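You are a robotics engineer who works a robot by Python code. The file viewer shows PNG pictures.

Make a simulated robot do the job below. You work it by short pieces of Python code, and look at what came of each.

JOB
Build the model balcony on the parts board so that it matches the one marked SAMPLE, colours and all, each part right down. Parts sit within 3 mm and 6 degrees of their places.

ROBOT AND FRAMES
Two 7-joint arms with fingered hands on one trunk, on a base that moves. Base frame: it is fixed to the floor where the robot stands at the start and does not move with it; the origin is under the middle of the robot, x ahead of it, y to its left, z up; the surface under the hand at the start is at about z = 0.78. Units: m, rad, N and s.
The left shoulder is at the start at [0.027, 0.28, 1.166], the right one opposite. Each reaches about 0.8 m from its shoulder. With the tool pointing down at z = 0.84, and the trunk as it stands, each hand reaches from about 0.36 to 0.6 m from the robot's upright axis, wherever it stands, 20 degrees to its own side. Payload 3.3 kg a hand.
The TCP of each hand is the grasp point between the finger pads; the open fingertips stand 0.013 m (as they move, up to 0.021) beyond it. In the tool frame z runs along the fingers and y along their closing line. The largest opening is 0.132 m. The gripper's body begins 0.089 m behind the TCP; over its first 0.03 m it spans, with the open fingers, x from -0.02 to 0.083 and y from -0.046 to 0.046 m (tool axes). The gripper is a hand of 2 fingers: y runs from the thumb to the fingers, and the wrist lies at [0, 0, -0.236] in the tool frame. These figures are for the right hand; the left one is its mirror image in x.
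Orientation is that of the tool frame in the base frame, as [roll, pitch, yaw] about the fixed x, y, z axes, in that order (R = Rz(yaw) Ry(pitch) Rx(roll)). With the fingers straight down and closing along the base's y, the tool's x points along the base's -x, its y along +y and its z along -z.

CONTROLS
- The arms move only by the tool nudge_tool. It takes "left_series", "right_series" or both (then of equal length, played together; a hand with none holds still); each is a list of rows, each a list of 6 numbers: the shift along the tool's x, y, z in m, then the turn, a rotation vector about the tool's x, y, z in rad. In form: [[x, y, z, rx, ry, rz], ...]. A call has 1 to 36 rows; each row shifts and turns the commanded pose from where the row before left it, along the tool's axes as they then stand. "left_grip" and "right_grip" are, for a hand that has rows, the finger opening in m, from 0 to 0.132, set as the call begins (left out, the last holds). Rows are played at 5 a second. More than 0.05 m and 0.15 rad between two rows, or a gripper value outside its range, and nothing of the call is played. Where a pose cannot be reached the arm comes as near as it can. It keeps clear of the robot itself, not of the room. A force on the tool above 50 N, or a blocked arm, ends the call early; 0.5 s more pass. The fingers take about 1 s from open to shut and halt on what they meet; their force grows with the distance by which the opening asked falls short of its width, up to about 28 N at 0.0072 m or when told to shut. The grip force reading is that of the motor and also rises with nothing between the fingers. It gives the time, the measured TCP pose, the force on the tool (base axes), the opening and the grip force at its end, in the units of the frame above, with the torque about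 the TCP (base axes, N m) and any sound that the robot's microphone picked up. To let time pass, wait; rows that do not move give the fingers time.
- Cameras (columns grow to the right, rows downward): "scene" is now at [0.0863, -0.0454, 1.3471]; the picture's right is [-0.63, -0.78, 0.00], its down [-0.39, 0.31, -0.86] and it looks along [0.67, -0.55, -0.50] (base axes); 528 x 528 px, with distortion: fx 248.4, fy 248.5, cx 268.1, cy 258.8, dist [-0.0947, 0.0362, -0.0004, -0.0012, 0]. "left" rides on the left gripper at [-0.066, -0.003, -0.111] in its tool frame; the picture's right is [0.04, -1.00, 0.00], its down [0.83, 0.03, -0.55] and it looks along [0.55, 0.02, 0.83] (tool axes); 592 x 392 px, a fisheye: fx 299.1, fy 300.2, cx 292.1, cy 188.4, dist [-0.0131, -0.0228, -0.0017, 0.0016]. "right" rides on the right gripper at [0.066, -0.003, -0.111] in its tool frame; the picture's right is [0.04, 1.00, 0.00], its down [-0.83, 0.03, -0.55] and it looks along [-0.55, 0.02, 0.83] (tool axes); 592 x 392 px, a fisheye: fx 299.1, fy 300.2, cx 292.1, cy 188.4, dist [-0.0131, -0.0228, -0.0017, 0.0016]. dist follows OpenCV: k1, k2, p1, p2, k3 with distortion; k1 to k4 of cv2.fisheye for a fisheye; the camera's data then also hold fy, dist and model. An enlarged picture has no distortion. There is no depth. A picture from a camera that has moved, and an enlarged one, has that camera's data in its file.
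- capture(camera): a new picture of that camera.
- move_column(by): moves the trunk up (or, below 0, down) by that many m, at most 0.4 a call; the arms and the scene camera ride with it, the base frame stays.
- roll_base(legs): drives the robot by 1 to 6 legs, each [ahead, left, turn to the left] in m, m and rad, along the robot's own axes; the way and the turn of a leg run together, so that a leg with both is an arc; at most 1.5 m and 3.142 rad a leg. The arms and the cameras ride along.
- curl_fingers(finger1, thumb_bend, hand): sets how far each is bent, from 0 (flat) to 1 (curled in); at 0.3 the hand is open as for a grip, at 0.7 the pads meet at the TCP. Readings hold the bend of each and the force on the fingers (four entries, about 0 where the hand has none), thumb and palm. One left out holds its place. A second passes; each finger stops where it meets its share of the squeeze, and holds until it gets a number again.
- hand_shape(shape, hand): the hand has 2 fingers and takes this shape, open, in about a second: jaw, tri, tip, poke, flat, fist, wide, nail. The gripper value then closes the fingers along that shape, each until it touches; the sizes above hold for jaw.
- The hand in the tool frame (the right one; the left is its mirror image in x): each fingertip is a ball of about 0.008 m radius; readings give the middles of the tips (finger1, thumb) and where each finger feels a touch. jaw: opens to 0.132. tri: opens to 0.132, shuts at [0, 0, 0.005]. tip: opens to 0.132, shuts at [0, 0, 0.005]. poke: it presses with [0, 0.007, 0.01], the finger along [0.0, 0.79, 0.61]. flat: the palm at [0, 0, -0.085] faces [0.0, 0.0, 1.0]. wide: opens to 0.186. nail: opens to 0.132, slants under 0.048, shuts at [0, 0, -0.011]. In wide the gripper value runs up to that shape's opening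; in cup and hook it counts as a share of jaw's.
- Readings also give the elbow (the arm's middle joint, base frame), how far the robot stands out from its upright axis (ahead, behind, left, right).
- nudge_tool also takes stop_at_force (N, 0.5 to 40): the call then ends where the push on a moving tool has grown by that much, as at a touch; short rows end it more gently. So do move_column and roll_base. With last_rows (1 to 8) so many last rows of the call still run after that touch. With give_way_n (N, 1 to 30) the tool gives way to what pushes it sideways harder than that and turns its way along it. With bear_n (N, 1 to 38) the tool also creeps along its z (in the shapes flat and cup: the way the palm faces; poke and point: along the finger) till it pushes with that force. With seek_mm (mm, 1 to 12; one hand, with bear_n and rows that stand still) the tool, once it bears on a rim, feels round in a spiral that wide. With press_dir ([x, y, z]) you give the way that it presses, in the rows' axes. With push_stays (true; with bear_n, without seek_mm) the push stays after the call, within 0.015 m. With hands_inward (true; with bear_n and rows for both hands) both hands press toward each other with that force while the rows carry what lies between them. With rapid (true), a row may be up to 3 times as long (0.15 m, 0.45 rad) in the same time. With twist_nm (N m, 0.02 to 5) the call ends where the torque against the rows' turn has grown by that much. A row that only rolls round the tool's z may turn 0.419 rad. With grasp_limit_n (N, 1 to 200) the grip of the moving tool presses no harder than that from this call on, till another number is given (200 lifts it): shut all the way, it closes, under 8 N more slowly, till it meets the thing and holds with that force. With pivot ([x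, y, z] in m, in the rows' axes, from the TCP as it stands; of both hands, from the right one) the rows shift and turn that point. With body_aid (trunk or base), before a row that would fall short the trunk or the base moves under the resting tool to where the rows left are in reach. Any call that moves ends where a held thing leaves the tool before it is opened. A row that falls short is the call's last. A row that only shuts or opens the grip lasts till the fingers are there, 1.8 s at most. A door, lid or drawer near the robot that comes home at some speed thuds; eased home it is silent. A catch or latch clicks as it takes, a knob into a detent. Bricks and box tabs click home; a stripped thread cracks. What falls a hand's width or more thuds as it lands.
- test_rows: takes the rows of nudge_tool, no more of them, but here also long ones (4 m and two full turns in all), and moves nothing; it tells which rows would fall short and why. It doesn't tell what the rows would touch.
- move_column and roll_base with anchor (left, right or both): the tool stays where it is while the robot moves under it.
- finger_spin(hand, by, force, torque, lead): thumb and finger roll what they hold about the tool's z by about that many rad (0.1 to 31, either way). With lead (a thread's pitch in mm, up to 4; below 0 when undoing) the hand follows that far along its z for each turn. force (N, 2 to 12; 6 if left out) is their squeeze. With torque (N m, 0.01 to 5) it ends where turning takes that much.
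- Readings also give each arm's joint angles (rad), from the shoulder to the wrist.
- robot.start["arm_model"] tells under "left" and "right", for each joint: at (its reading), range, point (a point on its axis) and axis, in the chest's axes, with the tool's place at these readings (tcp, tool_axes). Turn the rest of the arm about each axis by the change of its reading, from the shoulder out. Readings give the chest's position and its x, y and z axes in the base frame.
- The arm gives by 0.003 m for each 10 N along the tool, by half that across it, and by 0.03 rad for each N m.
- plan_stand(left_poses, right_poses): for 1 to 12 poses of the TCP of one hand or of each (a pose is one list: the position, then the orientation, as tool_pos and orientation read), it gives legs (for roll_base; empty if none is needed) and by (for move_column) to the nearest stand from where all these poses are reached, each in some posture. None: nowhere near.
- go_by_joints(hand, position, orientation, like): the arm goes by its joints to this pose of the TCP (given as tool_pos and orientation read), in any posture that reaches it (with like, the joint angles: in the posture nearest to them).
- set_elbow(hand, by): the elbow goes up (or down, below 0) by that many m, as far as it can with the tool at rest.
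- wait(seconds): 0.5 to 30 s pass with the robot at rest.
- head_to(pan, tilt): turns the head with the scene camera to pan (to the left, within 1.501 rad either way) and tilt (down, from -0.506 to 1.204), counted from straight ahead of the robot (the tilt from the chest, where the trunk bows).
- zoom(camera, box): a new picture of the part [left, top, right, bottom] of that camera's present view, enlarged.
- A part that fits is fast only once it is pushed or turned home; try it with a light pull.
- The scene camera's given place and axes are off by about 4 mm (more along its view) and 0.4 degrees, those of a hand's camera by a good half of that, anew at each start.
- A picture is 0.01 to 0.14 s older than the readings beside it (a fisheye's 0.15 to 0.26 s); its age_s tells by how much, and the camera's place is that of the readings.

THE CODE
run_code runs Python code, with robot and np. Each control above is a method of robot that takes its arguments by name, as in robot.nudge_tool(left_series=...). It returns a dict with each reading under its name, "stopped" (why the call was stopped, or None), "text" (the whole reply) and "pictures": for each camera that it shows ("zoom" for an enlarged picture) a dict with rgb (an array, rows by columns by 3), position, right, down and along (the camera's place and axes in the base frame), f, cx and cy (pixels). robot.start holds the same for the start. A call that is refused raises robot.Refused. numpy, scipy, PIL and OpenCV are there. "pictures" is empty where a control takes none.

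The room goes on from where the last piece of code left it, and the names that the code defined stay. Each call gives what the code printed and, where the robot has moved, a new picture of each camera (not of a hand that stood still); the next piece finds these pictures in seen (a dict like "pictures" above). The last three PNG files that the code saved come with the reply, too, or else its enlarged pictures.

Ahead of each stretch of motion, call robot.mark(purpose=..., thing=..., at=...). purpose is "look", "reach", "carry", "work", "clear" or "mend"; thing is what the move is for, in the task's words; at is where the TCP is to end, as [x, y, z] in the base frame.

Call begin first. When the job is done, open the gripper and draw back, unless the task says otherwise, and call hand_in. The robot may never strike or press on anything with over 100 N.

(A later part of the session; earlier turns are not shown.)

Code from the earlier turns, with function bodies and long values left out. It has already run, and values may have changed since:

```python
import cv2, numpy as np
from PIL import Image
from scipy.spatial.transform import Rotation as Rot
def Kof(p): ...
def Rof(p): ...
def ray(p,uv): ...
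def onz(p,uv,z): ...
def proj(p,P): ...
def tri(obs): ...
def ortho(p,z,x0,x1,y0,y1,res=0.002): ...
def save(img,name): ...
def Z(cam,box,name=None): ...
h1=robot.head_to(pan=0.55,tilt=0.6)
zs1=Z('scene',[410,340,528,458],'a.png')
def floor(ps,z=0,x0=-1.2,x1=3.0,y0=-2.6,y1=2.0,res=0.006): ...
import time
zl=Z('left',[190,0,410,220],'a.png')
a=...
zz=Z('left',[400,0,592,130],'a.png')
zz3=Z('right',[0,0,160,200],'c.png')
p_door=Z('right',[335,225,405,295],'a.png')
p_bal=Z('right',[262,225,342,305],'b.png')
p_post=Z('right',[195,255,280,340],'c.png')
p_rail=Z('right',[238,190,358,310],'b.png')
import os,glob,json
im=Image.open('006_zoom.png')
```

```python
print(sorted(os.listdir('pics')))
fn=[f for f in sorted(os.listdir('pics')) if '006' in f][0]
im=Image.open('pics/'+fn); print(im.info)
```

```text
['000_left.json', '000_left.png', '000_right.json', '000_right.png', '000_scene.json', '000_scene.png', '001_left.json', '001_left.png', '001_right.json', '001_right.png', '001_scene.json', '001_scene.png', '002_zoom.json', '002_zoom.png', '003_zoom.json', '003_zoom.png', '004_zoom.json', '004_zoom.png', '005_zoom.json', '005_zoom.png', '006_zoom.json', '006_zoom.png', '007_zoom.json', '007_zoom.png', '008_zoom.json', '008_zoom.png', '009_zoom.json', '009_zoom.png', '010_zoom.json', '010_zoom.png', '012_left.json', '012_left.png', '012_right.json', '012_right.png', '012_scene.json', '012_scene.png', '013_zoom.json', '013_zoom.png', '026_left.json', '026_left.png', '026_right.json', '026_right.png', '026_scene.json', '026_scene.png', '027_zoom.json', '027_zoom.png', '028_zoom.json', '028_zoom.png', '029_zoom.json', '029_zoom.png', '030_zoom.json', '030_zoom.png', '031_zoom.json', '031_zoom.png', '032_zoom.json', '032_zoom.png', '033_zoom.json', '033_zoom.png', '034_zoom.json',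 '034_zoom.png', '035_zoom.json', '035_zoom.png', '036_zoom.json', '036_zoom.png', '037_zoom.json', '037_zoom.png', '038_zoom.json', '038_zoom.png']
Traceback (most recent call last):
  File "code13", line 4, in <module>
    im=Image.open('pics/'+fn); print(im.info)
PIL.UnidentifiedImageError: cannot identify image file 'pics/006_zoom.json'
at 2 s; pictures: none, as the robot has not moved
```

```python
def load(n):
    d=json.load(open('pics/%s.json'%n))
    for k in ['position','right','down','along','dist']:
        if k in d: d[k]=np.array(d[k])
    d['rgb']=np.array(Image.open('pics/%s.png'%n).convert('RGB'))
    return d
print(open('pics/006_zoom.json').read())
q2=load('002_zoom'); q3=load('003_zoom'); q5=load('005_zoom'); q6=load('006_zoom'); q7=load('007_zoom')
TH=np.radians(-14.3); O=np.array([0.357,0.157,0])
def Rz(a): return Rot.from_euler('z',a).as_matrix()
def T(P): return (np.array(P)-O)@Rz(TH)
def B(P): return np.array(P)@Rz(TH).T+O
def show(n,obs):
    X,res=tri(obs); print(n,X,'T',T(X),'res',res); return X
show('postA tip',[(q2,(229,167)),(p_post,(325,510))])
show('postB tip',[(q2,(256,162)),(p_post,(183,487))])
show('red tip',[(q2,(222,253)),(p_bal,(159,387))])
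show('rail hole',[(q6,(44,430)),(p_rail,(127,188))])
show('wall top corner near',[(q6,(211,129)),(q7,(466,346))])
show('wall top corner far',[(q6,(193,116)),(q7,(461,361))])
show('floor corner',[(q6,(196,314)),(q7,(514,209))])
show('base corner far',[(q6,(71,314)),(q7,(526,264))])
show('floor corner far',[(q6,(125,250)),(q7,(499,288))])
show('door corner',[(zs1,(306,68)),(p_door,(500,180))]) 
for n,p,uv,z in [('door',p_door,(283,145),0.795),('door',p_door,(107,420),0.795),('door',p_door,(297,459),0.795),('rail',p_rail,(127,188),0.795),('rail',p_rail,(516,276),0.795)]:
    print(n,T(onz(p,uv,z)))
```

```text
{"position": [0.0863, -0.0454, 1.3471], "right": [-0.6303, -0.7763, 0.0045], "down": [-0.3931, 0.3141, -0.8642], "along": [0.6695, -0.5465, -0.5032], "f": 1434.9, "cx": 17.7, "cy": 256.7, "age_s": 0.04}
postA tip [ 0.8256 -0.5585  0.9317] T [ 0.6308 -0.5775  0.9317] res [0.0031 0.0031]
postB tip [ 0.8175 -0.608   0.9295] T [ 0.6352 -0.6275  0.9295] res [0.003 0.003]
red tip [ 0.7267 -0.4709  0.8503] T [ 0.5133 -0.5171  0.8503] res [0.0033 0.0033]
rail hole [ 0.6375 -0.5158  0.8016] T [ 0.438  -0.5827  0.8016] res [0.0021 0.0021]
wall top corner near [ 0.5963 -0.6027  1.    ] T [ 0.4195 -0.677   1.    ] res [0.0027 0.0027]
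wall top corner far [ 0.6182 -0.6106  0.9977] T [ 0.4427 -0.6793  0.9977] res [0.0024 0.0024]
floor corner [ 0.5874 -0.5974  0.8751] T [ 0.4095 -0.6741  0.8751] res [0.0032 0.0032]
base corner far [ 0.7296 -0.6179  0.8021] T [ 0.5524 -0.6589  0.8021] res [0.0027 0.0027]
floor corner far [ 0.6843 -0.6237  0.8736] T [ 0.51   -0.6757  0.8736] res [0.0034 0.0034]
door corner [ 0.6802 -0.2204  0.8029] T [ 0.4064 -0.2858  0.8029] res [0.0026 0.0026]
door [ 0.4152 -0.3478  0.795 ]
door [ 0.5409 -0.3493  0.795 ]
door [ 0.5408 -0.2835  0.795 ]
rail [ 0.4466 -0.5811  0.795 ]
rail [ 0.4469 -0.3967  0.795 ]
at 2 s; pictures: none, as the robot has not moved
```

```python
from scipy.optimize import least_squares
AM=robot.start['arm_model']
def rotm(ax,a):
    x,y,z=ax; c=np.cos(a); s=np.sin(a); C=1-c
    return np.array([[c+x*x*C,x*y*C-z*s,x*z*C+y*s],[y*x*C+z*s,c+y*y*C,y*z*C-x*s],[z*x*C-y*s,z*y*C+x*s,c+z*z*C]])
class Arm:
    def __init__(s,h):
        m=AM[h]; s.at=np.array(m['at']); s.rng=np.array(m['range']); s.pt=np.array(m['point']); s.ax=np.array(m['axis']); s.ax/=np.linalg.norm(s.ax,axis=1,keepdims=True)
        s.tcp=np.array(m['tcp']); u,_,vt=np.linalg.svd(np.array(m['tool_axes']).T); s.R=u@vt
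    def fk(s,q,full=False):
        R=np.eye(3);t=np.zeros(3);P=[];A=[]
        for i in range(7):
            P.append(R@s.pt[i]+t);A.append(R@s.ax[i])
            Ri=rotm(s.ax[i],q[i]-s.at[i]); t=t+R@(s.pt[i]-Ri@s.pt[i]); R=R@Ri
        p=R@s.tcp+t; Rt=R@s.R
        return (p,Rt,np.array(P),np.array(A)) if full else (p,Rt)
    def ik(s,p,R,q0,it=60,center=0.0):
        q=np.array(q0,float); mid=s.rng.mean(1); half=(s.rng[:,1]-s.rng[:,0])/2
        for k in range(it):
            pp,RR,P,A=s.fk(q,True)
            e=np.r_[p-pp,0.3*Rot.from_matrix(R@RR.T).as_rotvec()]
            if np.linalg.norm(e)<2e-4 and (center==0 or k>it*0.6): break
            J=np.vstack([np.cross(A,pp-P).T,0.3*A.T])
            act=np.ones(7,bool)
            for _ in range(3):
                Ja=J*act
                Jp=Ja.T@np.linalg.inv(Ja@Ja.T+2e-4*np.eye(6))
                dq=Jp@e
                if center and k<it*0.6: dq+=(np.eye(7)*act-Jp@Ja)@(-center*((q-mid)/half)**5)
                n=np.abs(dq).max()
                if n>0.3: dq*=0.3/n
                bad=((q+dq>s.rng[:,1]-0.02)&(dq>0)|(q+dq<s.rng[:,0]+0.02)&(dq<0))&act
                if not bad.any(): break
                act&=~bad
            q=np.clip(q+dq,s.rng[:,0]+0.02,s.rng[:,1]-0.02)
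        pp,RR=s.fk(q)
        return q,np.linalg.norm(np.r_[p-pp,0.3*Rot.from_matrix(R@RR.T).as_rotvec()])
    def margin(s,q): return np.minimum(q-s.rng[:,0],s.rng[:,1]-q)
ARM={h:Arm(h) for h in ['left','right']}
CP=np.array([0.0031,0.0115,1.1672]); CR=np.array([[0.9995,-0.0003,-0.0303],[0.0,1.0,-0.009],[0.0303,0.009,0.9995]]).T
for h in ARM:
    p,R=ARM[h].fk(h1[h+'_joint angles']); print(h,CR@p+CP,h1[h+'_tool_pos'])
    p,R,P,A=ARM[h].fk(np.zeros(7),True); print(p,'\n',R,'\n',P,'\n',A)
```

```text
left [ 0.2849 -0.0191  1.1601] [0.2802, -0.0105, 1.1611]
[ 0.0215  0.2768 -0.7943] 
 [[-0.0003  1.     -0.0038]
 [ 1.      0.0003  0.0089]
 [ 0.0089 -0.0038 -1.    ]] 
 [[ 0.0245  0.2037  0.0014]
 [ 0.0245  0.2697  0.002 ]
 [ 0.0242  0.2705 -0.0854]
 [ 0.0517  0.2723 -0.2893]
 [ 0.0227  0.2741 -0.4873]
 [ 0.0225  0.2747 -0.558 ]
 [ 0.0222  0.2752 -0.6129]] 
 [[ 0.0003 -1.     -0.009 ]
 [ 1.      0.0004 -0.0038]
 [ 0.0038 -0.009   1.    ]
 [ 0.0003 -1.     -0.009 ]
 [ 1.      0.0004 -0.0038]
 [ 0.0004 -1.     -0.0089]
 [ 0.0038 -0.0089  1.    ]]
right [ 0.309  -0.4756  1.1316] [0.3049, -0.4672, 1.1382]
[ 0.0216 -0.2835 -0.7993] 
 [[-0.0003  1.     -0.0038]
 [ 1.      0.0003  0.009 ]
 [ 0.009  -0.0038 -1.    ]] 
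 [[ 0.0246 -0.2246 -0.0024]
 [ 0.0246 -0.2907 -0.003 ]
 [ 0.0244 -0.2899 -0.0903]
 [ 0.0518 -0.2881 -0.2943]
 [ 0.0228 -0.2863 -0.4922]
 [ 0.0226 -0.2856 -0.563 ]
 [ 0.0224 -0.2851 -0.6179]] 
 [[ 0.0003 -1.     -0.009 ]
 [-1.     -0.0003  0.0038]
 [-0.0038  0.0091 -1.    ]
 [ 0.0003 -1.     -0.009 ]
 [-1.     -0.0003  0.0039]
 [ 0.0004 -1.     -0.009 ]
 [-0.0038  0.009  -1.    ]]
at 2 s; pictures: none, as the robot has not moved
```

```python
def Ry(a): return Rot.from_euler('y',a).as_matrix()
def Rx(a): return Rot.from_euler('x',a).as_matrix()
RD={'right':np.array([[1,0,0],[0,-1,0],[0,0,-1.]]).T,'left':np.array([[-1,0,0],[0,1,0],[0,0,-1.]]).T}
def poses(h):
    D=RD[h]; L=[]
    L+=[('doorpick',(0.528,-0.316,0.795),D),('doorup',(0.426,-0.79,1.125),Ry(-np.pi/2)@D),('doorin',(0.426,-0.79,1.005),Ry(-np.pi/2)@D)]
    L+=[('balB',(0.513,-0.417,0.835),D),('balR',(0.513,-0.517,0.835),D),('holeRhi',(0.495,-0.836,1.02),D),('holeR',(0.495,-0.836,0.925),D),('holeB',(0.495,-0.744,0.925),D)]
    L+=[('pot',(0.51,-0.59,0.80),D),('potpl',(0.535,-0.69,0.83),D),('postA',(0.635,-0.58,0.90),D),('postB',(0.635,-0.63,0.90),D),('postpl',(0.495,-0.882,0.99),D),('postplhi',(0.495,-0.882,1.06),D)]
    for s in (1,-1):
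        L+=[('rail%d'%s,(0.447,-0.49,0.795),Rz(s*np.pi/2)@D),('railhi%d'%s,(0.495,-0.79,1.04),Rz(s*np.pi/2)@D),('raillo%d'%s,(0.495,-0.79,0.94),Rz(s*np.pi/2)@D)]
    L+=[('roof',(0.6,-0.39,0.86),D),('roofpl',(0.44,-0.79,1.10),D)]
    return L
def tochest(P,R,stand,dz=0):
    x,y,a=stand; Rr=Rz(a)@CR; c=np.array([x,y,dz])+Rz(a)@(CP+np.array([-0.004,0.0085,0.003]))
    return Rr.T@(np.array(P)-c),Rr.T@R
rng=np.random.default_rng(0)
def bestik(h,p,R,n=8):
    A=ARM[h]; out=[]
    for k in range(n):
        q0=A.rng[:,0]+rng.random(7)*(A.rng[:,1]-A.rng[:,0]) if k else A.at
        q,e=A.ik(p,R,q0,it=50,center=0.3); out.append((e if e>1e-3 else 0,-A.margin(q).min(),q))
    out.sort(key=lambda t:(t[0],t[1])); return out[0]
t=time.time()
for h,stand in [('right',(-0.16,-0.48,np.radians(60))),('left',(-0.16,-0.70,np.radians(-60)))]:
    print(h,stand)
    for n,P,R in poses(h):
        e,m,q=bestik(h,*tochest(P,R,stand)); print('  %-9s e=%.3f margin=%.2f'%(n,e,-m),q.round(2))
print(time.time()-t)
```

```text
right (-0.16, -0.48, np.float64(1.0471975511965976))
  doorpick  e=0.000 margin=0.33 [ 0.99  0.46  0.36  0.6  -0.63 -1.64  2.67]
  doorup    e=0.072 margin=0.03 [-0.05  2.34 -1.53  2.48 -1.23 -1.96 -0.32]
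  doorin    e=0.077 margin=0.02 [ 0.71  2.11 -1.82  2.49 -1.36 -1.97 -0.81]
  balB      e=0.000 margin=0.34 [ 1.79  0.3   2.06  1.15  1.13  0.38 -0.44]
  balR      e=0.000 margin=0.44 [-0.72  2.11 -0.08  1.47 -0.69  0.47 -1.77]
  holeRhi   e=0.000 margin=0.28 [-0.15  2.28 -1.88  1.16  0.87  1.02 -1.53]
  holeR     e=0.000 margin=0.46 [-0.4   2.11 -1.8   1.21  0.91  0.73 -1.52]
  holeB     e=0.000 margin=0.37 [ 0.27  2.2  -1.14  1.52 -0.74  0.65 -2.31]
  pot       e=0.000 margin=0.59 [-0.56  1.94 -0.29  1.47 -0.67  0.38 -1.94]
  potpl     e=0.000 margin=0.58 [-0.29  1.98 -0.81  1.34 -0.46  0.6  -2.07]
  postA     e=0.000 margin=0.29 [ 1.22  0.92  0.22  0.34  0.62 -1.71  1.06]
  postB     e=0.000 margin=0.21 [ 1.17  1.14  0.45  0.24 -0.62 -1.65  2.05]
  postpl    e=0.000 margin=0.42 [ 0.02  2.14 -2.    1.    0.8   1.05 -1.61]
  postplhi  e=0.000 margin=0.38 [ 0.26  2.15 -2.06  0.68  1.09  1.36 -1.28]
  rail1     e=0.000 margin=0.32 [ 1.69  0.17  1.97  1.66  1.15  0.05 -2.35]
  railhi1   e=0.000 margin=0.24 [ 0.24  2.33 -1.08  1.23 -1.08  0.95  2.02]
  raillo1   e=0.000 margin=0.41 [ 0.48  2.15 -1.2   1.34 -1.02  0.65  2.12]
  rail-1    e=0.000 margin=0.37 [1.72 0.19 2.02 1.67 1.09 0.07 0.77]
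  railhi-1  e=0.000 margin=0.22 [ 0.22  2.35 -1.12  1.26 -0.98  0.97 -1.06]
  raillo-1  e=0.000 margin=0.38 [2.5  0.92 1.41 1.32 1.08 0.63 0.17]
  roof      e=0.030 margin=0.03 [-1.12  2.51 -0.29  0.94  0.08  0.94 -1.14]
  roofpl    e=0.000 margin=0.09 [ 2.88  0.56  1.16  1.42  1.12  1.02 -1.43]
left (-0.16, -0.7, np.float64(-1.0471975511965976))
  doorpick  e=0.000 margin=0.78 [ 0.13  1.79 -1.68  1.02  0.02  0.77 -2.11]
  doorup    e=0.002 margin=0.03 [ 0.46 -0.37 -0.26  2.49  1.34 -0.09  0.14]
  doorin    e=0.124 margin=0.03 [ 2.05  0.12  2.41  2.48  1.28 -1.74 -2.17]
  balB      e=0.000 margin=0.60 [ 0.47  1.96 -1.32  1.42 -0.77  0.47 -2.38]
  balR      e=0.000 margin=0.55 [ 2.14  0.73  2.01  1.57  0.75  0.39 -1.33]
  holeRhi   e=0.005 margin=0.02 [ 2.27  0.61 -2.53  0.98 -1.44  0.72 -1.94]
  holeR     e=0.000 margin=0.30 [ 2.01  0.14  2.12  1.15  1.17  0.61 -0.25]
  holeB     e=0.000 margin=0.37 [ 2.08  0.15  2.    1.5   1.1   0.5  -0.62]
  pot       e=0.000 margin=0.42 [-0.39  1.74 -0.11  1.5  -1.04  0.19 -2.08]
  potpl     e=0.000 margin=0.37 [ 1.81  0.38  2.04  1.27  1.1   0.33 -0.65]
  postA     e=0.000 margin=0.20 [-0.95  2.21 -0.64  0.83  0.3   1.06 -1.33]
  postB     e=0.000 margin=0.15 [-1.    2.26 -0.34  0.81 -0.17  1.08 -1.6 ]
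  postpl    e=0.000 margin=0.17 [ 2.12  0.25  2.4   0.85  1.14  0.99 -0.06]
  postplhi  e=0.038 margin=0.03 [ 2.29  0.56 -2.44  0.97 -1.44  0.68 -1.85]
  rail1     e=0.000 margin=0.60 [ 0.8   1.93 -1.46  1.81 -0.87  0.1  -0.59]
  railhi1   e=0.027 margin=0.03 [ 2.46  0.8  -2.53  1.29 -1.41  0.59 -0.25]
  raillo1   e=0.000 margin=0.36 [2.1  0.13 2.07 1.36 1.11 0.59 1.11]
  rail-1    e=0.000 margin=0.40 [ 0.58  1.94 -1.35  1.82 -0.75  0.14  2.6 ]
  railhi-1  e=0.000 margin=0.28 [ 2.33  0.18  2.1   1.23  1.19  0.89 -1.91]
  raillo-1  e=0.000 margin=0.04 [-0.85  2.3   0.56  1.32 -1.23  0.53  2.96]
  roof      e=0.000 margin=0.66 [-0.49  1.87 -0.92  0.81 -0.18  1.   -2.07]
  roofpl    e=0.000 margin=0.30 [ 2.54  0.02  2.12  1.44  1.17  0.99 -0.35]
7.1496312618255615
at 2 s; pictures: none, as the robot has not moved
```

```python
def brot(ax,a):
    K=np.array([[0,-ax[2],ax[1]],[ax[2],0,-ax[0]],[-ax[1],ax[0],0]])
    return np.eye(3)+np.sin(a)[:,None,None]*K+(1-np.cos(a))[:,None,None]*(K@K)
def bfk(s,q):
    N=len(q);R=np.tile(np.eye(3),(N,1,1));t=np.zeros((N,3));P=np.zeros((N,7,3));A=np.zeros((N,7,3))
    for i in range(7):
        P[:,i]=R@s.pt[i]+t;A[:,i]=R@s.ax[i]
        Ri=brot(s.ax[i],q[:,i]-s.at[i]); t=t+np.einsum('nij,nj->ni',R,s.pt[i]-Ri@s.pt[i]); R=R@Ri
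    return R@s.tcp+t,R@s.R,P,A
def bik(s,p,R,q,mg=0.12,it=40):
    lo=s.rng[:,0]+mg;hi=s.rng[:,1]-mg; q=np.clip(q,lo,hi)
    for k in range(it+1):
        pp,RR,P,A=bfk(s,q)
        e=np.c_[p-pp,0.3*Rot.from_matrix(R@RR.transpose(0,2,1)).as_rotvec()]
        if k==it: break
        J=np.concatenate([np.cross(A,pp[:,None]-P),0.3*A],2).transpose(0,2,1)
        act=np.ones_like(q)
        for _ in range(2):
            Ja=J*act[:,None]
            dq=np.einsum('nji,nj->ni',Ja,np.linalg.solve(Ja@Ja.transpose(0,2,1)+3e-4*np.eye(6),e[...,None])[...,0])
            bad=((q>=hi-1e-6)&(dq>0))|((q<=lo+1e-6)&(dq<0)); act=act*(~bad)
        dq*=np.minimum(1,0.4/np.maximum(np.abs(dq).max(1),1e-9))[:,None]
        q=np.clip(q+dq,lo,hi)
    return q,np.linalg.norm(e,axis=1),P
SEED={'right':np.array([[-0.3,2.1,-0.8,1.3,-0.5,0.6,-2.0],[-0.3,2.1,-0.8,1.3,-0.5,0.6,2.0],[0,2.0,-1.8,1.2,0.8,0.9,-1.0],[0,1.5,-1.0,1.8,0,0,0],[0.3,1.2,0,1.5,0,-1,0],[0.3,1.2,0,1.5,0,-1,2.3],[0.3,1.2,0,1.5,0,-1,-2.3],[0.5,1.5,-1.5,2,0.8,0,2]])}
SEED['left']=SEED['right'].copy()
def feas(h,L,stands,mg=0.15):
    ps=[];Rs=[];qs=[]
    for st in stands:
        for n,P,R in L:
            p,Rr=tochest(P,R,st[:3],st[3])
            for q in SEED[h]: ps.append(p);Rs.append(Rr);qs.append(q)
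    q,e,P=bik(ARM[h],np.array(ps),np.array(Rs),np.array(qs),mg=mg,it=30)
    e=e.reshape(len(stands),len(L),-1); return e.min(2),q.reshape(len(stands),len(L),-1,7),e
t=time.time()
res={}
for h,sg,ys in [('right',1,[-0.25,-0.35,-0.45,-0.55]),('left',-1,[-0.45,-0.55,-0.65,-0.72])]:
    L=poses(h)
    stands=[(-0.16,y,np.radians(sg*a),dz) for a in (45,60,75,90) for y in ys for dz in (0,0.1)]
    E,Q,_=feas(h,L,stands); res[h]=(stands,E,Q)
    for st,e in zip(stands,E):
        print(h,'y%.2f a%3d dz%.2f'%(st[1],np.degrees(st[2]),st[3]),' '.join('%s:%d'%(l[0],x*1000) for l,x in zip(L,e) if x>0.002))
print(time.time()-t)
```

```text
right y-0.25 a 45 dz0.00 holeRhi:41 holeR:41 postA:37 postB:48 postpl:66 postplhi:73 railhi1:19 raillo1:11 railhi-1:19 raillo-1:11
right y-0.25 a 45 dz0.10 holeRhi:41 holeR:46 potpl:22 postA:49 postB:61 postpl:63 postplhi:62 railhi1:11 raillo1:20 railhi-1:11 raillo-1:17 roof:13
right y-0.35 a 45 dz0.00 postA:39 postB:28 postpl:9 postplhi:18 roof:7
right y-0.35 a 45 dz0.10 doorpick:9 postA:35 postB:41 postpl:8 postplhi:7 roof:25
right y-0.45 a 45 dz0.00 doorpick:19 doorup:34 postA:24 postB:34 roof:35
right y-0.45 a 45 dz0.10 doorpick:47 doorup:2 postA:33 postB:33 roof:52
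right y-0.55 a 45 dz0.00 doorpick:93 doorup:91 doorin:31 balB:2 postA:36 postB:28 roof:70 roofpl:10
right y-0.55 a 45 dz0.10 doorpick:91 doorup:43 balB:23 postA:52 postB:41 roof:88
right y-0.25 a 59 dz0.00 holeRhi:56 holeR:56 postA:21 postB:40 postpl:88 postplhi:101 railhi1:30 raillo1:30 railhi-1:30 raillo-1:30 roofpl:11
right y-0.25 a 59 dz0.10 holeRhi:56 holeR:58 holeB:3 potpl:22 postA:38 postB:56 postpl:90 postplhi:97 railhi1:30 raillo1:31 railhi-1:30 raillo-1:30
right y-0.35 a 59 dz0.00 postB:8 postpl:19 postplhi:30
right y-0.35 a 59 dz0.10 postA:10 postB:20 postpl:19 postplhi:20
right y-0.45 a 59 dz0.00 doorup:12 roofpl:11
right y-0.45 a 59 dz0.10 postB:4 roof:5
right y-0.55 a 59 dz0.00 doorpick:13 doorup:78 doorin:28 rail1:7 roof:19 roofpl:35
right y-0.55 a 59 dz0.10 doorpick:41 doorup:39 postA:6 postB:2 roof:39
right y-0.25 a 75 dz0.00 doorup:63 doorin:26 holeRhi:107 holeR:102 holeB:47 potpl:32 postA:33 postB:57 postpl:131 postplhi:139 railhi1:76 raillo1:81 railhi-1:96 raillo-1:81 roofpl:69
right y-0.25 a 75 dz0.10 doorup:24 holeRhi:102 holeR:108 holeB:49 potpl:45 postA:45 postB:63 postpl:130 postplhi:130 railhi1:81 raillo1:84 railhi-1:81 raillo-1:82 roofpl:54
right y-0.35 a 75 dz0.00 holeRhi:50 holeR:43 postB:11 postpl:74 postplhi:82 railhi1:8 raillo1:9 railhi-1:8 raillo-1:9
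right y-0.35 a 75 dz0.10 holeRhi:42 holeR:44 postA:8 postB:23 postpl:72 postplhi:72 railhi1:9 raillo1:8 railhi-1:9 raillo-1:8
right y-0.45 a 75 dz0.00 postpl:2 postplhi:5 roofpl:21
right y-0.45 a 75 dz0.10 doorin:33 postpl:2 postplhi:3
right y-0.55 a 75 dz0.00 doorup:40 doorin:71 roofpl:24
right y-0.55 a 75 dz0.10 doorup:74 doorin:35
right y-0.25 a 90 dz0.00 doorup:160 doorin:101 holeRhi:196 holeR:179 holeB:113 pot:25 potpl:84 postA:91 postB:105 postpl:219 postplhi:241 rail1:21 railhi1:174 raillo1:136 rail-1:21 railhi-1:141 raillo-1:136 roofpl:199
right y-0.25 a 90 dz0.10 doorup:147 doorin:67 holeRhi:180 holeR:180 holeB:122 pot:30 potpl:93 postA:81 postB:111 postpl:214 postplhi:216 railhi1:136 raillo1:152 railhi-1:136 raillo-1:155 roofpl:158
right y-0.35 a 90 dz0.00 doorup:42 holeRhi:124 holeR:107 holeB:36 potpl:36 postA:34 postB:60 postpl:154 postplhi:179 railhi1:130 raillo1:83 railhi-1:94 raillo-1:82 roofpl:92
right y-0.35 a 90 dz0.10 holeRhi:111 holeR:118 holeB:40 potpl:45 postA:33 postB:57 postpl:142 postplhi:146 railhi1:83 raillo1:84 railhi-1:82 raillo-1:65 roofpl:68
right y-0.45 a 90 dz0.00 doorup:61 doorin:46 holeRhi:39 holeR:32 holeB:12 postB:6 postpl:67 postplhi:83 railhi1:24 raillo1:3 railhi-1:25 raillo-1:3 roofpl:31
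right y-0.45 a 90 dz0.10 doorup:50 doorin:45 holeRhi:31 holeR:36 postB:12 postpl:62 postplhi:63 railhi1:3 raillo1:8 railhi-1:3 raillo-1:8 roofpl:18
right y-0.55 a 90 dz0.00 doorup:73 doorin:118 holeRhi:14 holeR:14 postpl:8 postplhi:20 railhi1:33 raillo1:5 railhi-1:35 raillo-1:5 roofpl:36
right y-0.55 a 90 dz0.10 doorup:118 doorin:64 holeRhi:13 postpl:6 postplhi:7 railhi1:5 railhi-1:5 roofpl:50
left y-0.45 a-45 dz0.00 doorin:11 holeRhi:149 holeR:144 holeB:69 pot:6 potpl:94 postA:98 postB:128 postpl:173 postplhi:180 railhi1:135 raillo1:126 railhi-1:137 raillo-1:126 roofpl:107
left y-0.45 a-45 dz0.10 doorup:7 doorin:40 holeRhi:144 holeR:149 holeB:80 pot:58 potpl:96 postA:94 postB:133 postpl:172 postplhi:171 railhi1:126 raillo1:128 railhi-1:126 raillo-1:142 roof:13 roofpl:79
left y-0.55 a-45 dz0.00 doorup:49 doorin:23 holeRhi:69 holeR:64 holeB:11 potpl:17 postA:44 postB:69 postpl:116 postplhi:124 railhi1:53 raillo1:66 railhi-1:62 raillo-1:53 roofpl:46
left y-0.55 a-45 dz0.10 doorup:28 holeRhi:64 holeR:78 holeB:19 potpl:39 postA:56 postB:68 postpl:114 postplhi:114 railhi1:66 raillo1:69 railhi-1:53 raillo-1:46 roof:2 roofpl:9
left y-0.65 a-45 dz0.00 doorup:43 doorin:12 holeRhi:12 holeR:7 postA:20 postB:36 postpl:35 postplhi:67 railhi1:8 raillo1:7 railhi-1:8 roofpl:47
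left y-0.65 a-45 dz0.10 doorup:17 holeRhi:7 holeR:15 postA:30 postB:41 postpl:35 postplhi:43 railhi1:7 roof:5 roofpl:37
left y-0.72 a-45 dz0.00 doorup:28 holeRhi:17 postA:10 postB:15 postplhi:19 railhi1:37 raillo1:4 railhi-1:37 raillo-1:4 roofpl:41
left y-0.72 a-45 dz0.10 doorpick:2 postA:22 postB:28 railhi1:4 railhi-1:4 roof:16
left y-0.45 a-59 dz0.00 doorup:29 doorin:8 holeRhi:92 holeR:86 holeB:8 potpl:9 postA:22 postB:45 postpl:115 postplhi:124 railhi1:63 raillo1:47 railhi-1:81 raillo-1:41 roofpl:44
left y-0.45 a-59 dz0.10 doorup:13 holeRhi:74 holeR:79 holeB:16 potpl:31 postA:36 postB:59 postpl:113 postplhi:111 railhi1:47 raillo1:72 railhi-1:41 raillo-1:46 roofpl:16
left y-0.55 a-59 dz0.00 doorup:47 doorin:27 holeRhi:9 holeR:3 holeB:3 postB:6 postpl:34 postplhi:66 railhi1:18 raillo1:11 railhi-1:16 roofpl:58
left y-0.55 a-59 dz0.10 doorup:29 doorin:19 holeRhi:3 holeR:11 postA:5 postB:17 postpl:35 postplhi:31 railhi1:11 roofpl:17
left y-0.65 a-59 dz0.00 doorup:31 holeRhi:38 holeR:3 postpl:7 postplhi:27 railhi1:33 railhi-1:44 raillo-1:9 roofpl:47
left y-0.65 a-59 dz0.10 doorup:4 railhi-1:9 roofpl:6
left y-0.72 a-59 dz0.00 doorup:41 holeRhi:15 postpl:23 postplhi:50 railhi1:5 railhi-1:5 raillo-1:9 roofpl:25
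left y-0.72 a-59 dz0.10 doorup:5 postplhi:9 railhi-1:9
left y-0.45 a-75 dz0.00 doorup:32 doorin:22 holeRhi:13 holeR:7 holeB:6 postpl:45 postplhi:64 railhi1:13 raillo1:7 railhi-1:13 roofpl:65
left y-0.45 a-75 dz0.10 doorup:23 doorin:18 holeRhi:7 holeR:15 postB:9 postpl:41 postplhi:39 railhi1:7 roofpl:32
left y-0.55 a-75 dz0.00 doorup:23 doorin:6 holeRhi:28 holeR:8 postpl:4 postplhi:25 railhi1:14 railhi-1:22 raillo-1:15 roofpl:34
left y-0.55 a-75 dz0.10 doorup:9 holeRhi:6 railhi-1:15
left y-0.65 a-75 dz0.00 doorup:46 doorin:2 postplhi:19 railhi-1:12 raillo-1:11 roofpl:11
left y-0.65 a-75 dz0.10 doorup:22 railhi-1:11
left y-0.72 a-75 dz0.00 doorup:95 doorin:71 railhi-1:5 raillo-1:17 roofpl:13
left y-0.72 a-75 dz0.10 doorpick:17 doorup:92 railhi-1:17 roof:10
left y-0.45 a-90 dz0.00 holeRhi:14 postpl:2 postplhi:6 roofpl:24
left y-0.45 a-90 dz0.10 postplhi:3
left y-0.55 a-90 dz0.00 doorup:27 postplhi:5 railhi-1:14 roofpl:10
left y-0.55 a-90 dz0.10 
left y-0.65 a-90 dz0.00 doorpick:22 doorup:164 doorin:76 railhi-1:6 raillo-1:18 roof:6 roofpl:38
left y-0.65 a-90 dz0.10 doorpick:27 doorup:98 railhi-1:18 roof:14
left y-0.72 a-90 dz0.00 doorpick:56 doorup:147 doorin:118 rail1:6 railhi1:6 rail-1:26 railhi-1:6 roof:52 roofpl:73
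left y-0.72 a-90 dz0.10 doorpick:65 doorup:144 balB:2 roof:58 roofpl:6
5.059290885925293
at 2 s; pictures: none, as the robot has not moved
```

```python
sm_s1=Z('scene',[440,290,528,400],'a.png')
sm_s2=Z('scene',[440,400,528,500],'b.png')
sm_l1=Z('left',[400,0,520,60],'c.png')
for p in (sm_s1,sm_s2,sm_l1): print({k:v for k,v in p.items() if k!='rgb'})
```

```text
{'position': array([0.0918, 0.0588, 1.3402]), 'right': array([ 0.5218, -0.853 ,  0.0097]), 'down': array([-0.4794, -0.3027, -0.8237]), 'along': array([ 0.7056,  0.4252, -0.5669]), 'f': 1107.9, 'cx': -757.5, 'cy': -145.5, 'age_s': 0.022}
{'position': array([0.0918, 0.0588, 1.3402]), 'right': array([ 0.5218, -0.853 ,  0.0097]), 'down': array([-0.4794, -0.3027, -0.8237]), 'along': array([ 0.7056,  0.4252, -0.5669]), 'f': 1226.6, 'cx': -872.6, 'cy': -741.0, 'age_s': 0.022}
{'position': array([ 0.345 , -0.0107,  1.2742]), 'right': array([-0.0419, -0.9991,  0.0036]), 'down': array([-0.8373,  0.0371,  0.5454]), 'along': array([-0.5451,  0.0198, -0.8382]), 'f': 679.7, 'cx': -276.9, 'cy': 817.6, 'age_s': 0.18}
at 2 s; pictures: a.png, b.png, c.png
```

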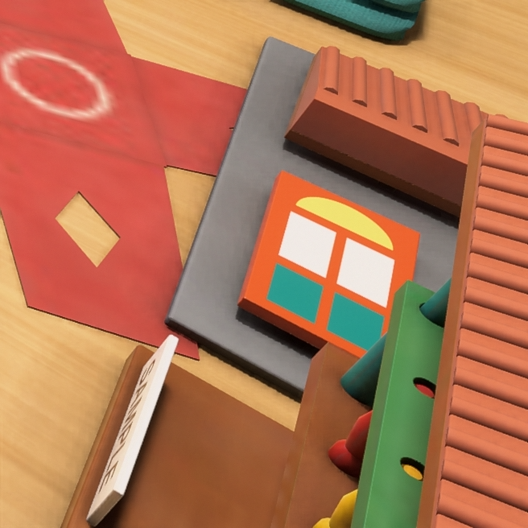

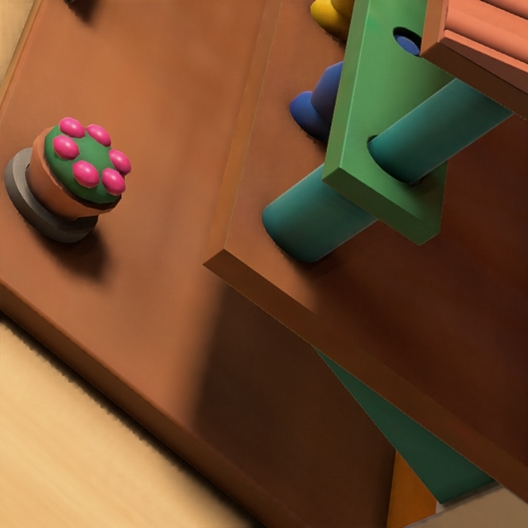

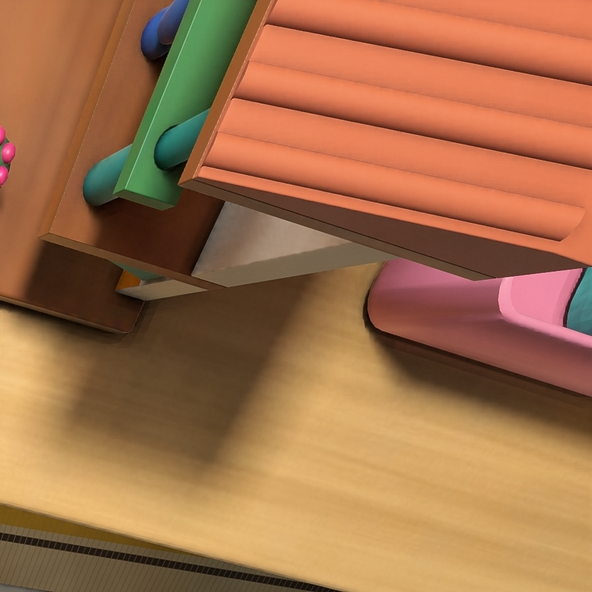

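```python
q4=load('004_zoom')
A_=show('base FN top',[(q5,(179,485)),(zs1,(67,474)),(zz,(15,409))])
B_=show('floor FN top',[(q5,(259,317)),(sm_s2,(223,248)),(sm_l1,(52,233))])
B2=show('floor FN bot',[(q5,(259,335)),(sm_s2,(204,264)),(sm_l1,(40,237))])
C_=show('roof FN bot',[(q5,(206,144)),(sm_s2,(420,53)),(sm_l1,(179,184))])
C2=show('roof FN top',[(q5,(204,128)),(sm_s2,(437,40)),(sm_l1,(195,177))])
D_=show('roof BN bot',[(q5,(451,62)),(sm_l1,(476,279)),(q4,(254,224))])
E_=show('floor BN top',[(q5,(438,243)),(sm_l1,(225,287)),(q4,(169,168))])
F_=show('wall FN floor',[(q5,(399,257)),(sm_l1,(193,275))])
G_=show('rail FN top',[(q5,(245,222)),(sm_s2,(337,163)),(sm_l1,(125,191))])
G2=show('rail BN top',[(q5,(295,203)),(sm_s2,(440,228)),(sm_l1,(176,205))])
def crop(p,box,sc=4,pts=None,grid=10):
    x0,y0,x1,y1=box
    im=p['rgb'] if isinstance(p,dict) else p
    M=np.array([[sc,0,-x0*sc],[0,sc,-y0*sc]],float)
    o=cv2.warpAffine(im,M,(int((x1-x0)*sc),int((y1-y0)*sc)),flags=cv2.INTER_CUBIC)
    if grid:
        for x in range(int(np.ceil(x0/grid))*grid,int(x1),grid):
            cv2.line(o,(int((x-x0)*sc),0),(int((x-x0)*sc),6),(255,255,0),1)
            if x%(2*grid)==0: cv2.putText(o,str(x),(int((x-x0)*sc)-10,18),0,0.4,(255,255,0),1)
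        for y in range(int(np.ceil(y0/grid))*grid,int(y1),grid):
            cv2.line(o,(0,int((y-y0)*sc)),(6,int((y-y0)*sc)),(255,255,0),1)
            if y%(2*grid)==0: cv2.putText(o,str(y),(8,int((y-y0)*sc)+4),0,0.4,(255,255,0),1)
    if pts is not None:
        for u,v in np.reshape(pts,(-1,2)): cv2.drawMarker(o,(int(round((u-x0)*sc)),int(round((v-y0)*sc))),(0,255,255),cv2.MARKER_CROSS,9,1)
    return o
sm_r1=Z('right',[395,80,495,180],'a.png')
sm_r2=Z('right',[350,190,450,320],'b.png')
sm_l2=Z('left',[380,0,592,60],'c.png')
```

```text
base FN top [ 0.3913 -0.1162  0.7789] T [ 0.1008 -0.2563  0.7789] res [0.0039 0.0038 0.0022]
floor FN top [ 0.3945 -0.1693  0.8586] T [ 0.1169 -0.3069  0.8586] res [0.0054 0.0056 0.0008]
floor FN bot [ 0.3945 -0.1687  0.846 ] T [ 0.1167 -0.3063  0.846 ] res [0.0053 0.0053 0.0009]
roof FN bot [ 0.3893 -0.156   0.9899] T [ 0.1086 -0.2953  0.9899] res [0.0046 0.0049 0.0005]
roof FN top [ 0.3897 -0.1563  0.9975] T [ 0.109  -0.2955  0.9975] res [0.0041 0.0046 0.0006]
roof BN bot [ 0.3581 -0.2566  0.9941] T [ 0.1032 -0.4005  0.9941] res [0.0035 0.0029 0.0018]
floor BN top [ 0.3663 -0.2532  0.8654] T [ 0.1103 -0.3952  0.8654] res [0.0038 0.0039 0.0022]
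wall FN floor [ 0.376  -0.2414  0.8538] T [ 0.1168 -0.3814  0.8538] res [0.0009 0.0009]
rail FN top [ 0.3988 -0.1714  0.9196] T [ 0.1216 -0.3079  0.9196] res [0.0047 0.005  0.0005]
rail BN top [ 0.394  -0.1936  0.9191] T [ 0.1224 -0.3306  0.9191] res [0.005  0.0053 0.0011]
at 2 s; pictures: a.png, b.png, c.png
```

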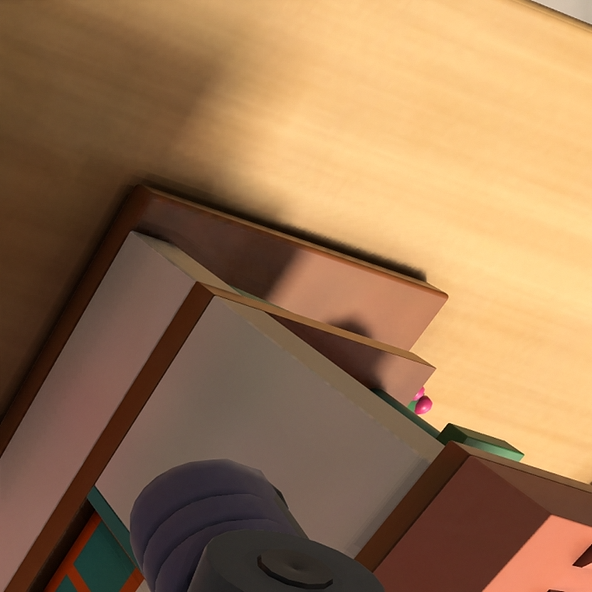

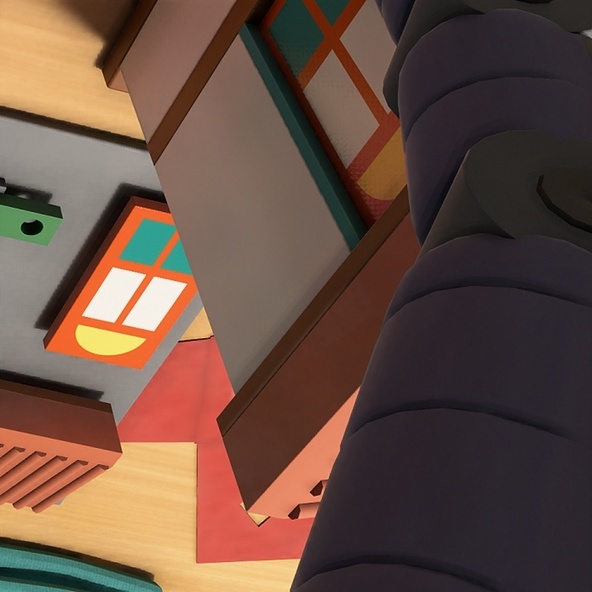

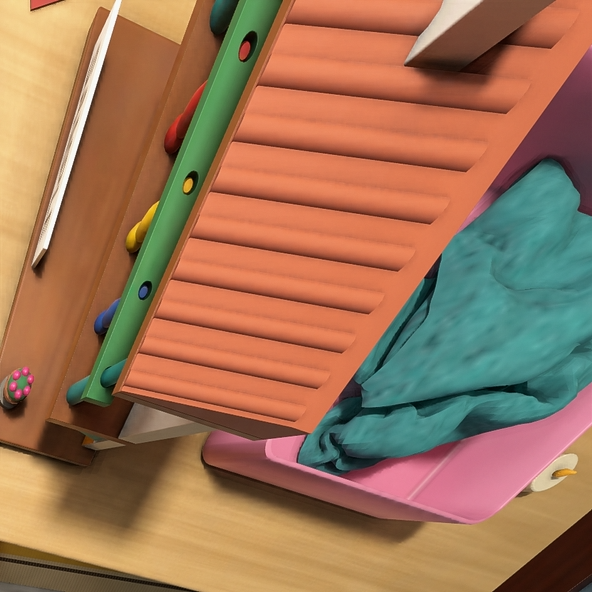

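```python
print('right corner',T(onz(zz3,(209,204),0.771)),'edge',T(onz(zz3,(590,348),0.771)),T(onz(zl,(590,228),0.771)))
def family(h,P,R,st,n=150,mg=0.1):
    A=ARM[h]; p,Rr=tochest(P,R,st[:3],st[3])
    q0=A.rng[:,0]+rng.random((n,7))*(A.rng[:,1]-A.rng[:,0])
    q,e,Pj=bik(A,np.tile(p,(n,1)),np.tile(Rr,(n,1,1)),q0,mg=mg,it=50)
    ok=e<1e-3; q=q[ok]; Pj=Pj[ok]
    c=np.array([st[0],st[1],st[3]])+Rz(st[2])@CP
    el=Pj[:,3]@(Rz(st[2])@CR).T+c
    return q,el
def showfam(h,P,R,st,name=''):
    q,el=family(h,P,R,st); print(name,len(q))
    out=[]
    for i in np.argsort(el[:,2]):
        if all(np.abs(q[i]-o).max()>0.45 for o in out):
            out.append(q[i]); print('    ',q[i].round(2),'elbow',el[i].round(2),'m %.2f'%ARM[h].margin(q[i]).min())
st=(-0.16,-0.42,np.radians(58),0.05)
for n,P,R in poses('right'):
    if n in('doorpick','doorup','doorin','roof','roofpl','postplhi','holeRhi'): showfam('right',P,R,st,n)
```

```text
right corner [-0.0144 -1.0822  0.771 ] edge [-0.0183 -0.6344  0.771 ] [-0.0006 -0.4097  0.771 ]
doorpick 61
     [ 0.77  0.38  0.4   0.84 -0.04 -1.65  2.07] elbow [ 0.3  -0.44  1.04] m 0.36
     [ 0.83  0.36  0.31  0.76  0.49 -1.61  1.62] elbow [ 0.3  -0.42  1.05] m 0.39
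     [ 0.86  0.51  0.38  0.59 -0.79 -1.52  2.74] elbow [ 0.33 -0.45  1.07] m 0.26
     [ 1.05  0.34  0.4   0.41  0.94 -1.36  1.16] elbow [ 0.31 -0.39  1.09] m 0.37
     [ 1.33  0.46 -2.44  0.14 -0.98  0.88 -2.05] elbow [ 0.32 -0.39  1.12] m 0.10
doorup 24
     [-0.34  0.17  2.4   2.25 -1.37 -0.11  2.64] elbow [ 0.09 -0.68  0.96] m 0.10
     [-0.6  -0.04  2.09  2.27 -0.9  -0.06  2.68] elbow [ 0.   -0.71  0.99] m 0.24
     [-1.   -0.17  1.66  2.28 -0.34 -0.03  2.74] elbow [-0.06 -0.75  1.07] m 0.15
doorin 30
     [-0.09  0.04  2.38  1.94 -1.37 -0.04  2.07] elbow [ 0.09 -0.61  0.93] m 0.10
     [-0.38 -0.17  1.97  2.   -0.87  0.1   2.18] elbow [ 0.   -0.64  0.95] m 0.23
     [-0.9  -0.21  1.31  2.03 -0.12  0.18  2.39] elbow [-0.06 -0.72  1.04] m 0.19
holeRhi 34
     [ 0.24  1.9  -2.33  0.49  1.37  1.04 -1.05] elbow [ 0.31 -0.72  1.28] m 0.10
     [ 0.31  2.07 -1.37  0.88 -0.95  1.01 -2.9 ] elbow [ 0.31 -0.71  1.33] m 0.10
     [-0.02  2.06 -1.99  0.91  0.89  1.02 -1.52] elbow [ 0.32 -0.69  1.33] m 0.50
     [ 0.2   2.16 -1.56  1.07 -0.36  1.06 -2.44] elbow [ 0.3  -0.7   1.35] m 0.40
     [ 0.05  2.16 -1.77  1.08  0.31  1.07 -1.97] elbow [ 0.31 -0.69  1.35] m 0.41
postplhi 58
     [ 0.87  1.88 -2.36  0.15  0.89  1.66 -1.47] elbow [ 0.3  -0.75  1.25] m 0.12
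     [ 1.41  1.78  0.45  0.18 -0.89 -1.91  1.67] elbow [ 0.3  -0.75  1.26] m 0.10
     [ 0.91  1.64  0.43  0.17  0.89 -1.91  0.09] elbow [ 0.33 -0.7   1.26] m 0.10
     [ 0.21  1.99 -1.63  0.56 -0.71  1.38 -2.85] elbow [ 0.32 -0.71  1.31] m 0.15
     [ 0.42  2.02 -2.13  0.56  0.7   1.38 -1.67] elbow [ 0.29 -0.73  1.31] m 0.44
     [ 0.25  2.09 -1.75  0.76 -0.23  1.31 -2.44] elbow [ 0.3  -0.71  1.33] m 0.47
roof 43
     [ 0.99  0.62  0.39  0.56  0.04 -1.64  1.82] elbow [ 0.35 -0.47  1.1 ] m 0.37
     [ 1.07  0.71  0.35  0.37 -0.48 -1.54  2.28] elbow [ 0.36 -0.48  1.13] m 0.33
     [ 1.17  0.61  0.3   0.27  0.53 -1.48  1.38] elbow [ 0.36 -0.45  1.14] m 0.24
roofpl 54
     [-0.35  2.32 -2.15  1.24  1.37  0.8  -1.37] elbow [ 0.31 -0.62  1.39] m 0.10
     [ 2.79  0.82  1.    1.24  1.37  0.8  -1.37] elbow [ 0.31 -0.62  1.39] m 0.10
     [ 0.45  2.39 -1.17  1.29 -1.24  0.86 -2.9 ] elbow [ 0.24 -0.72  1.4 ] m 0.10
     [-0.18  2.46 -1.93  1.4   0.85  0.98 -1.68] elbow [ 0.28 -0.62  1.42] m 0.11
at 2 s; pictures: none, as the robot has not moved
```

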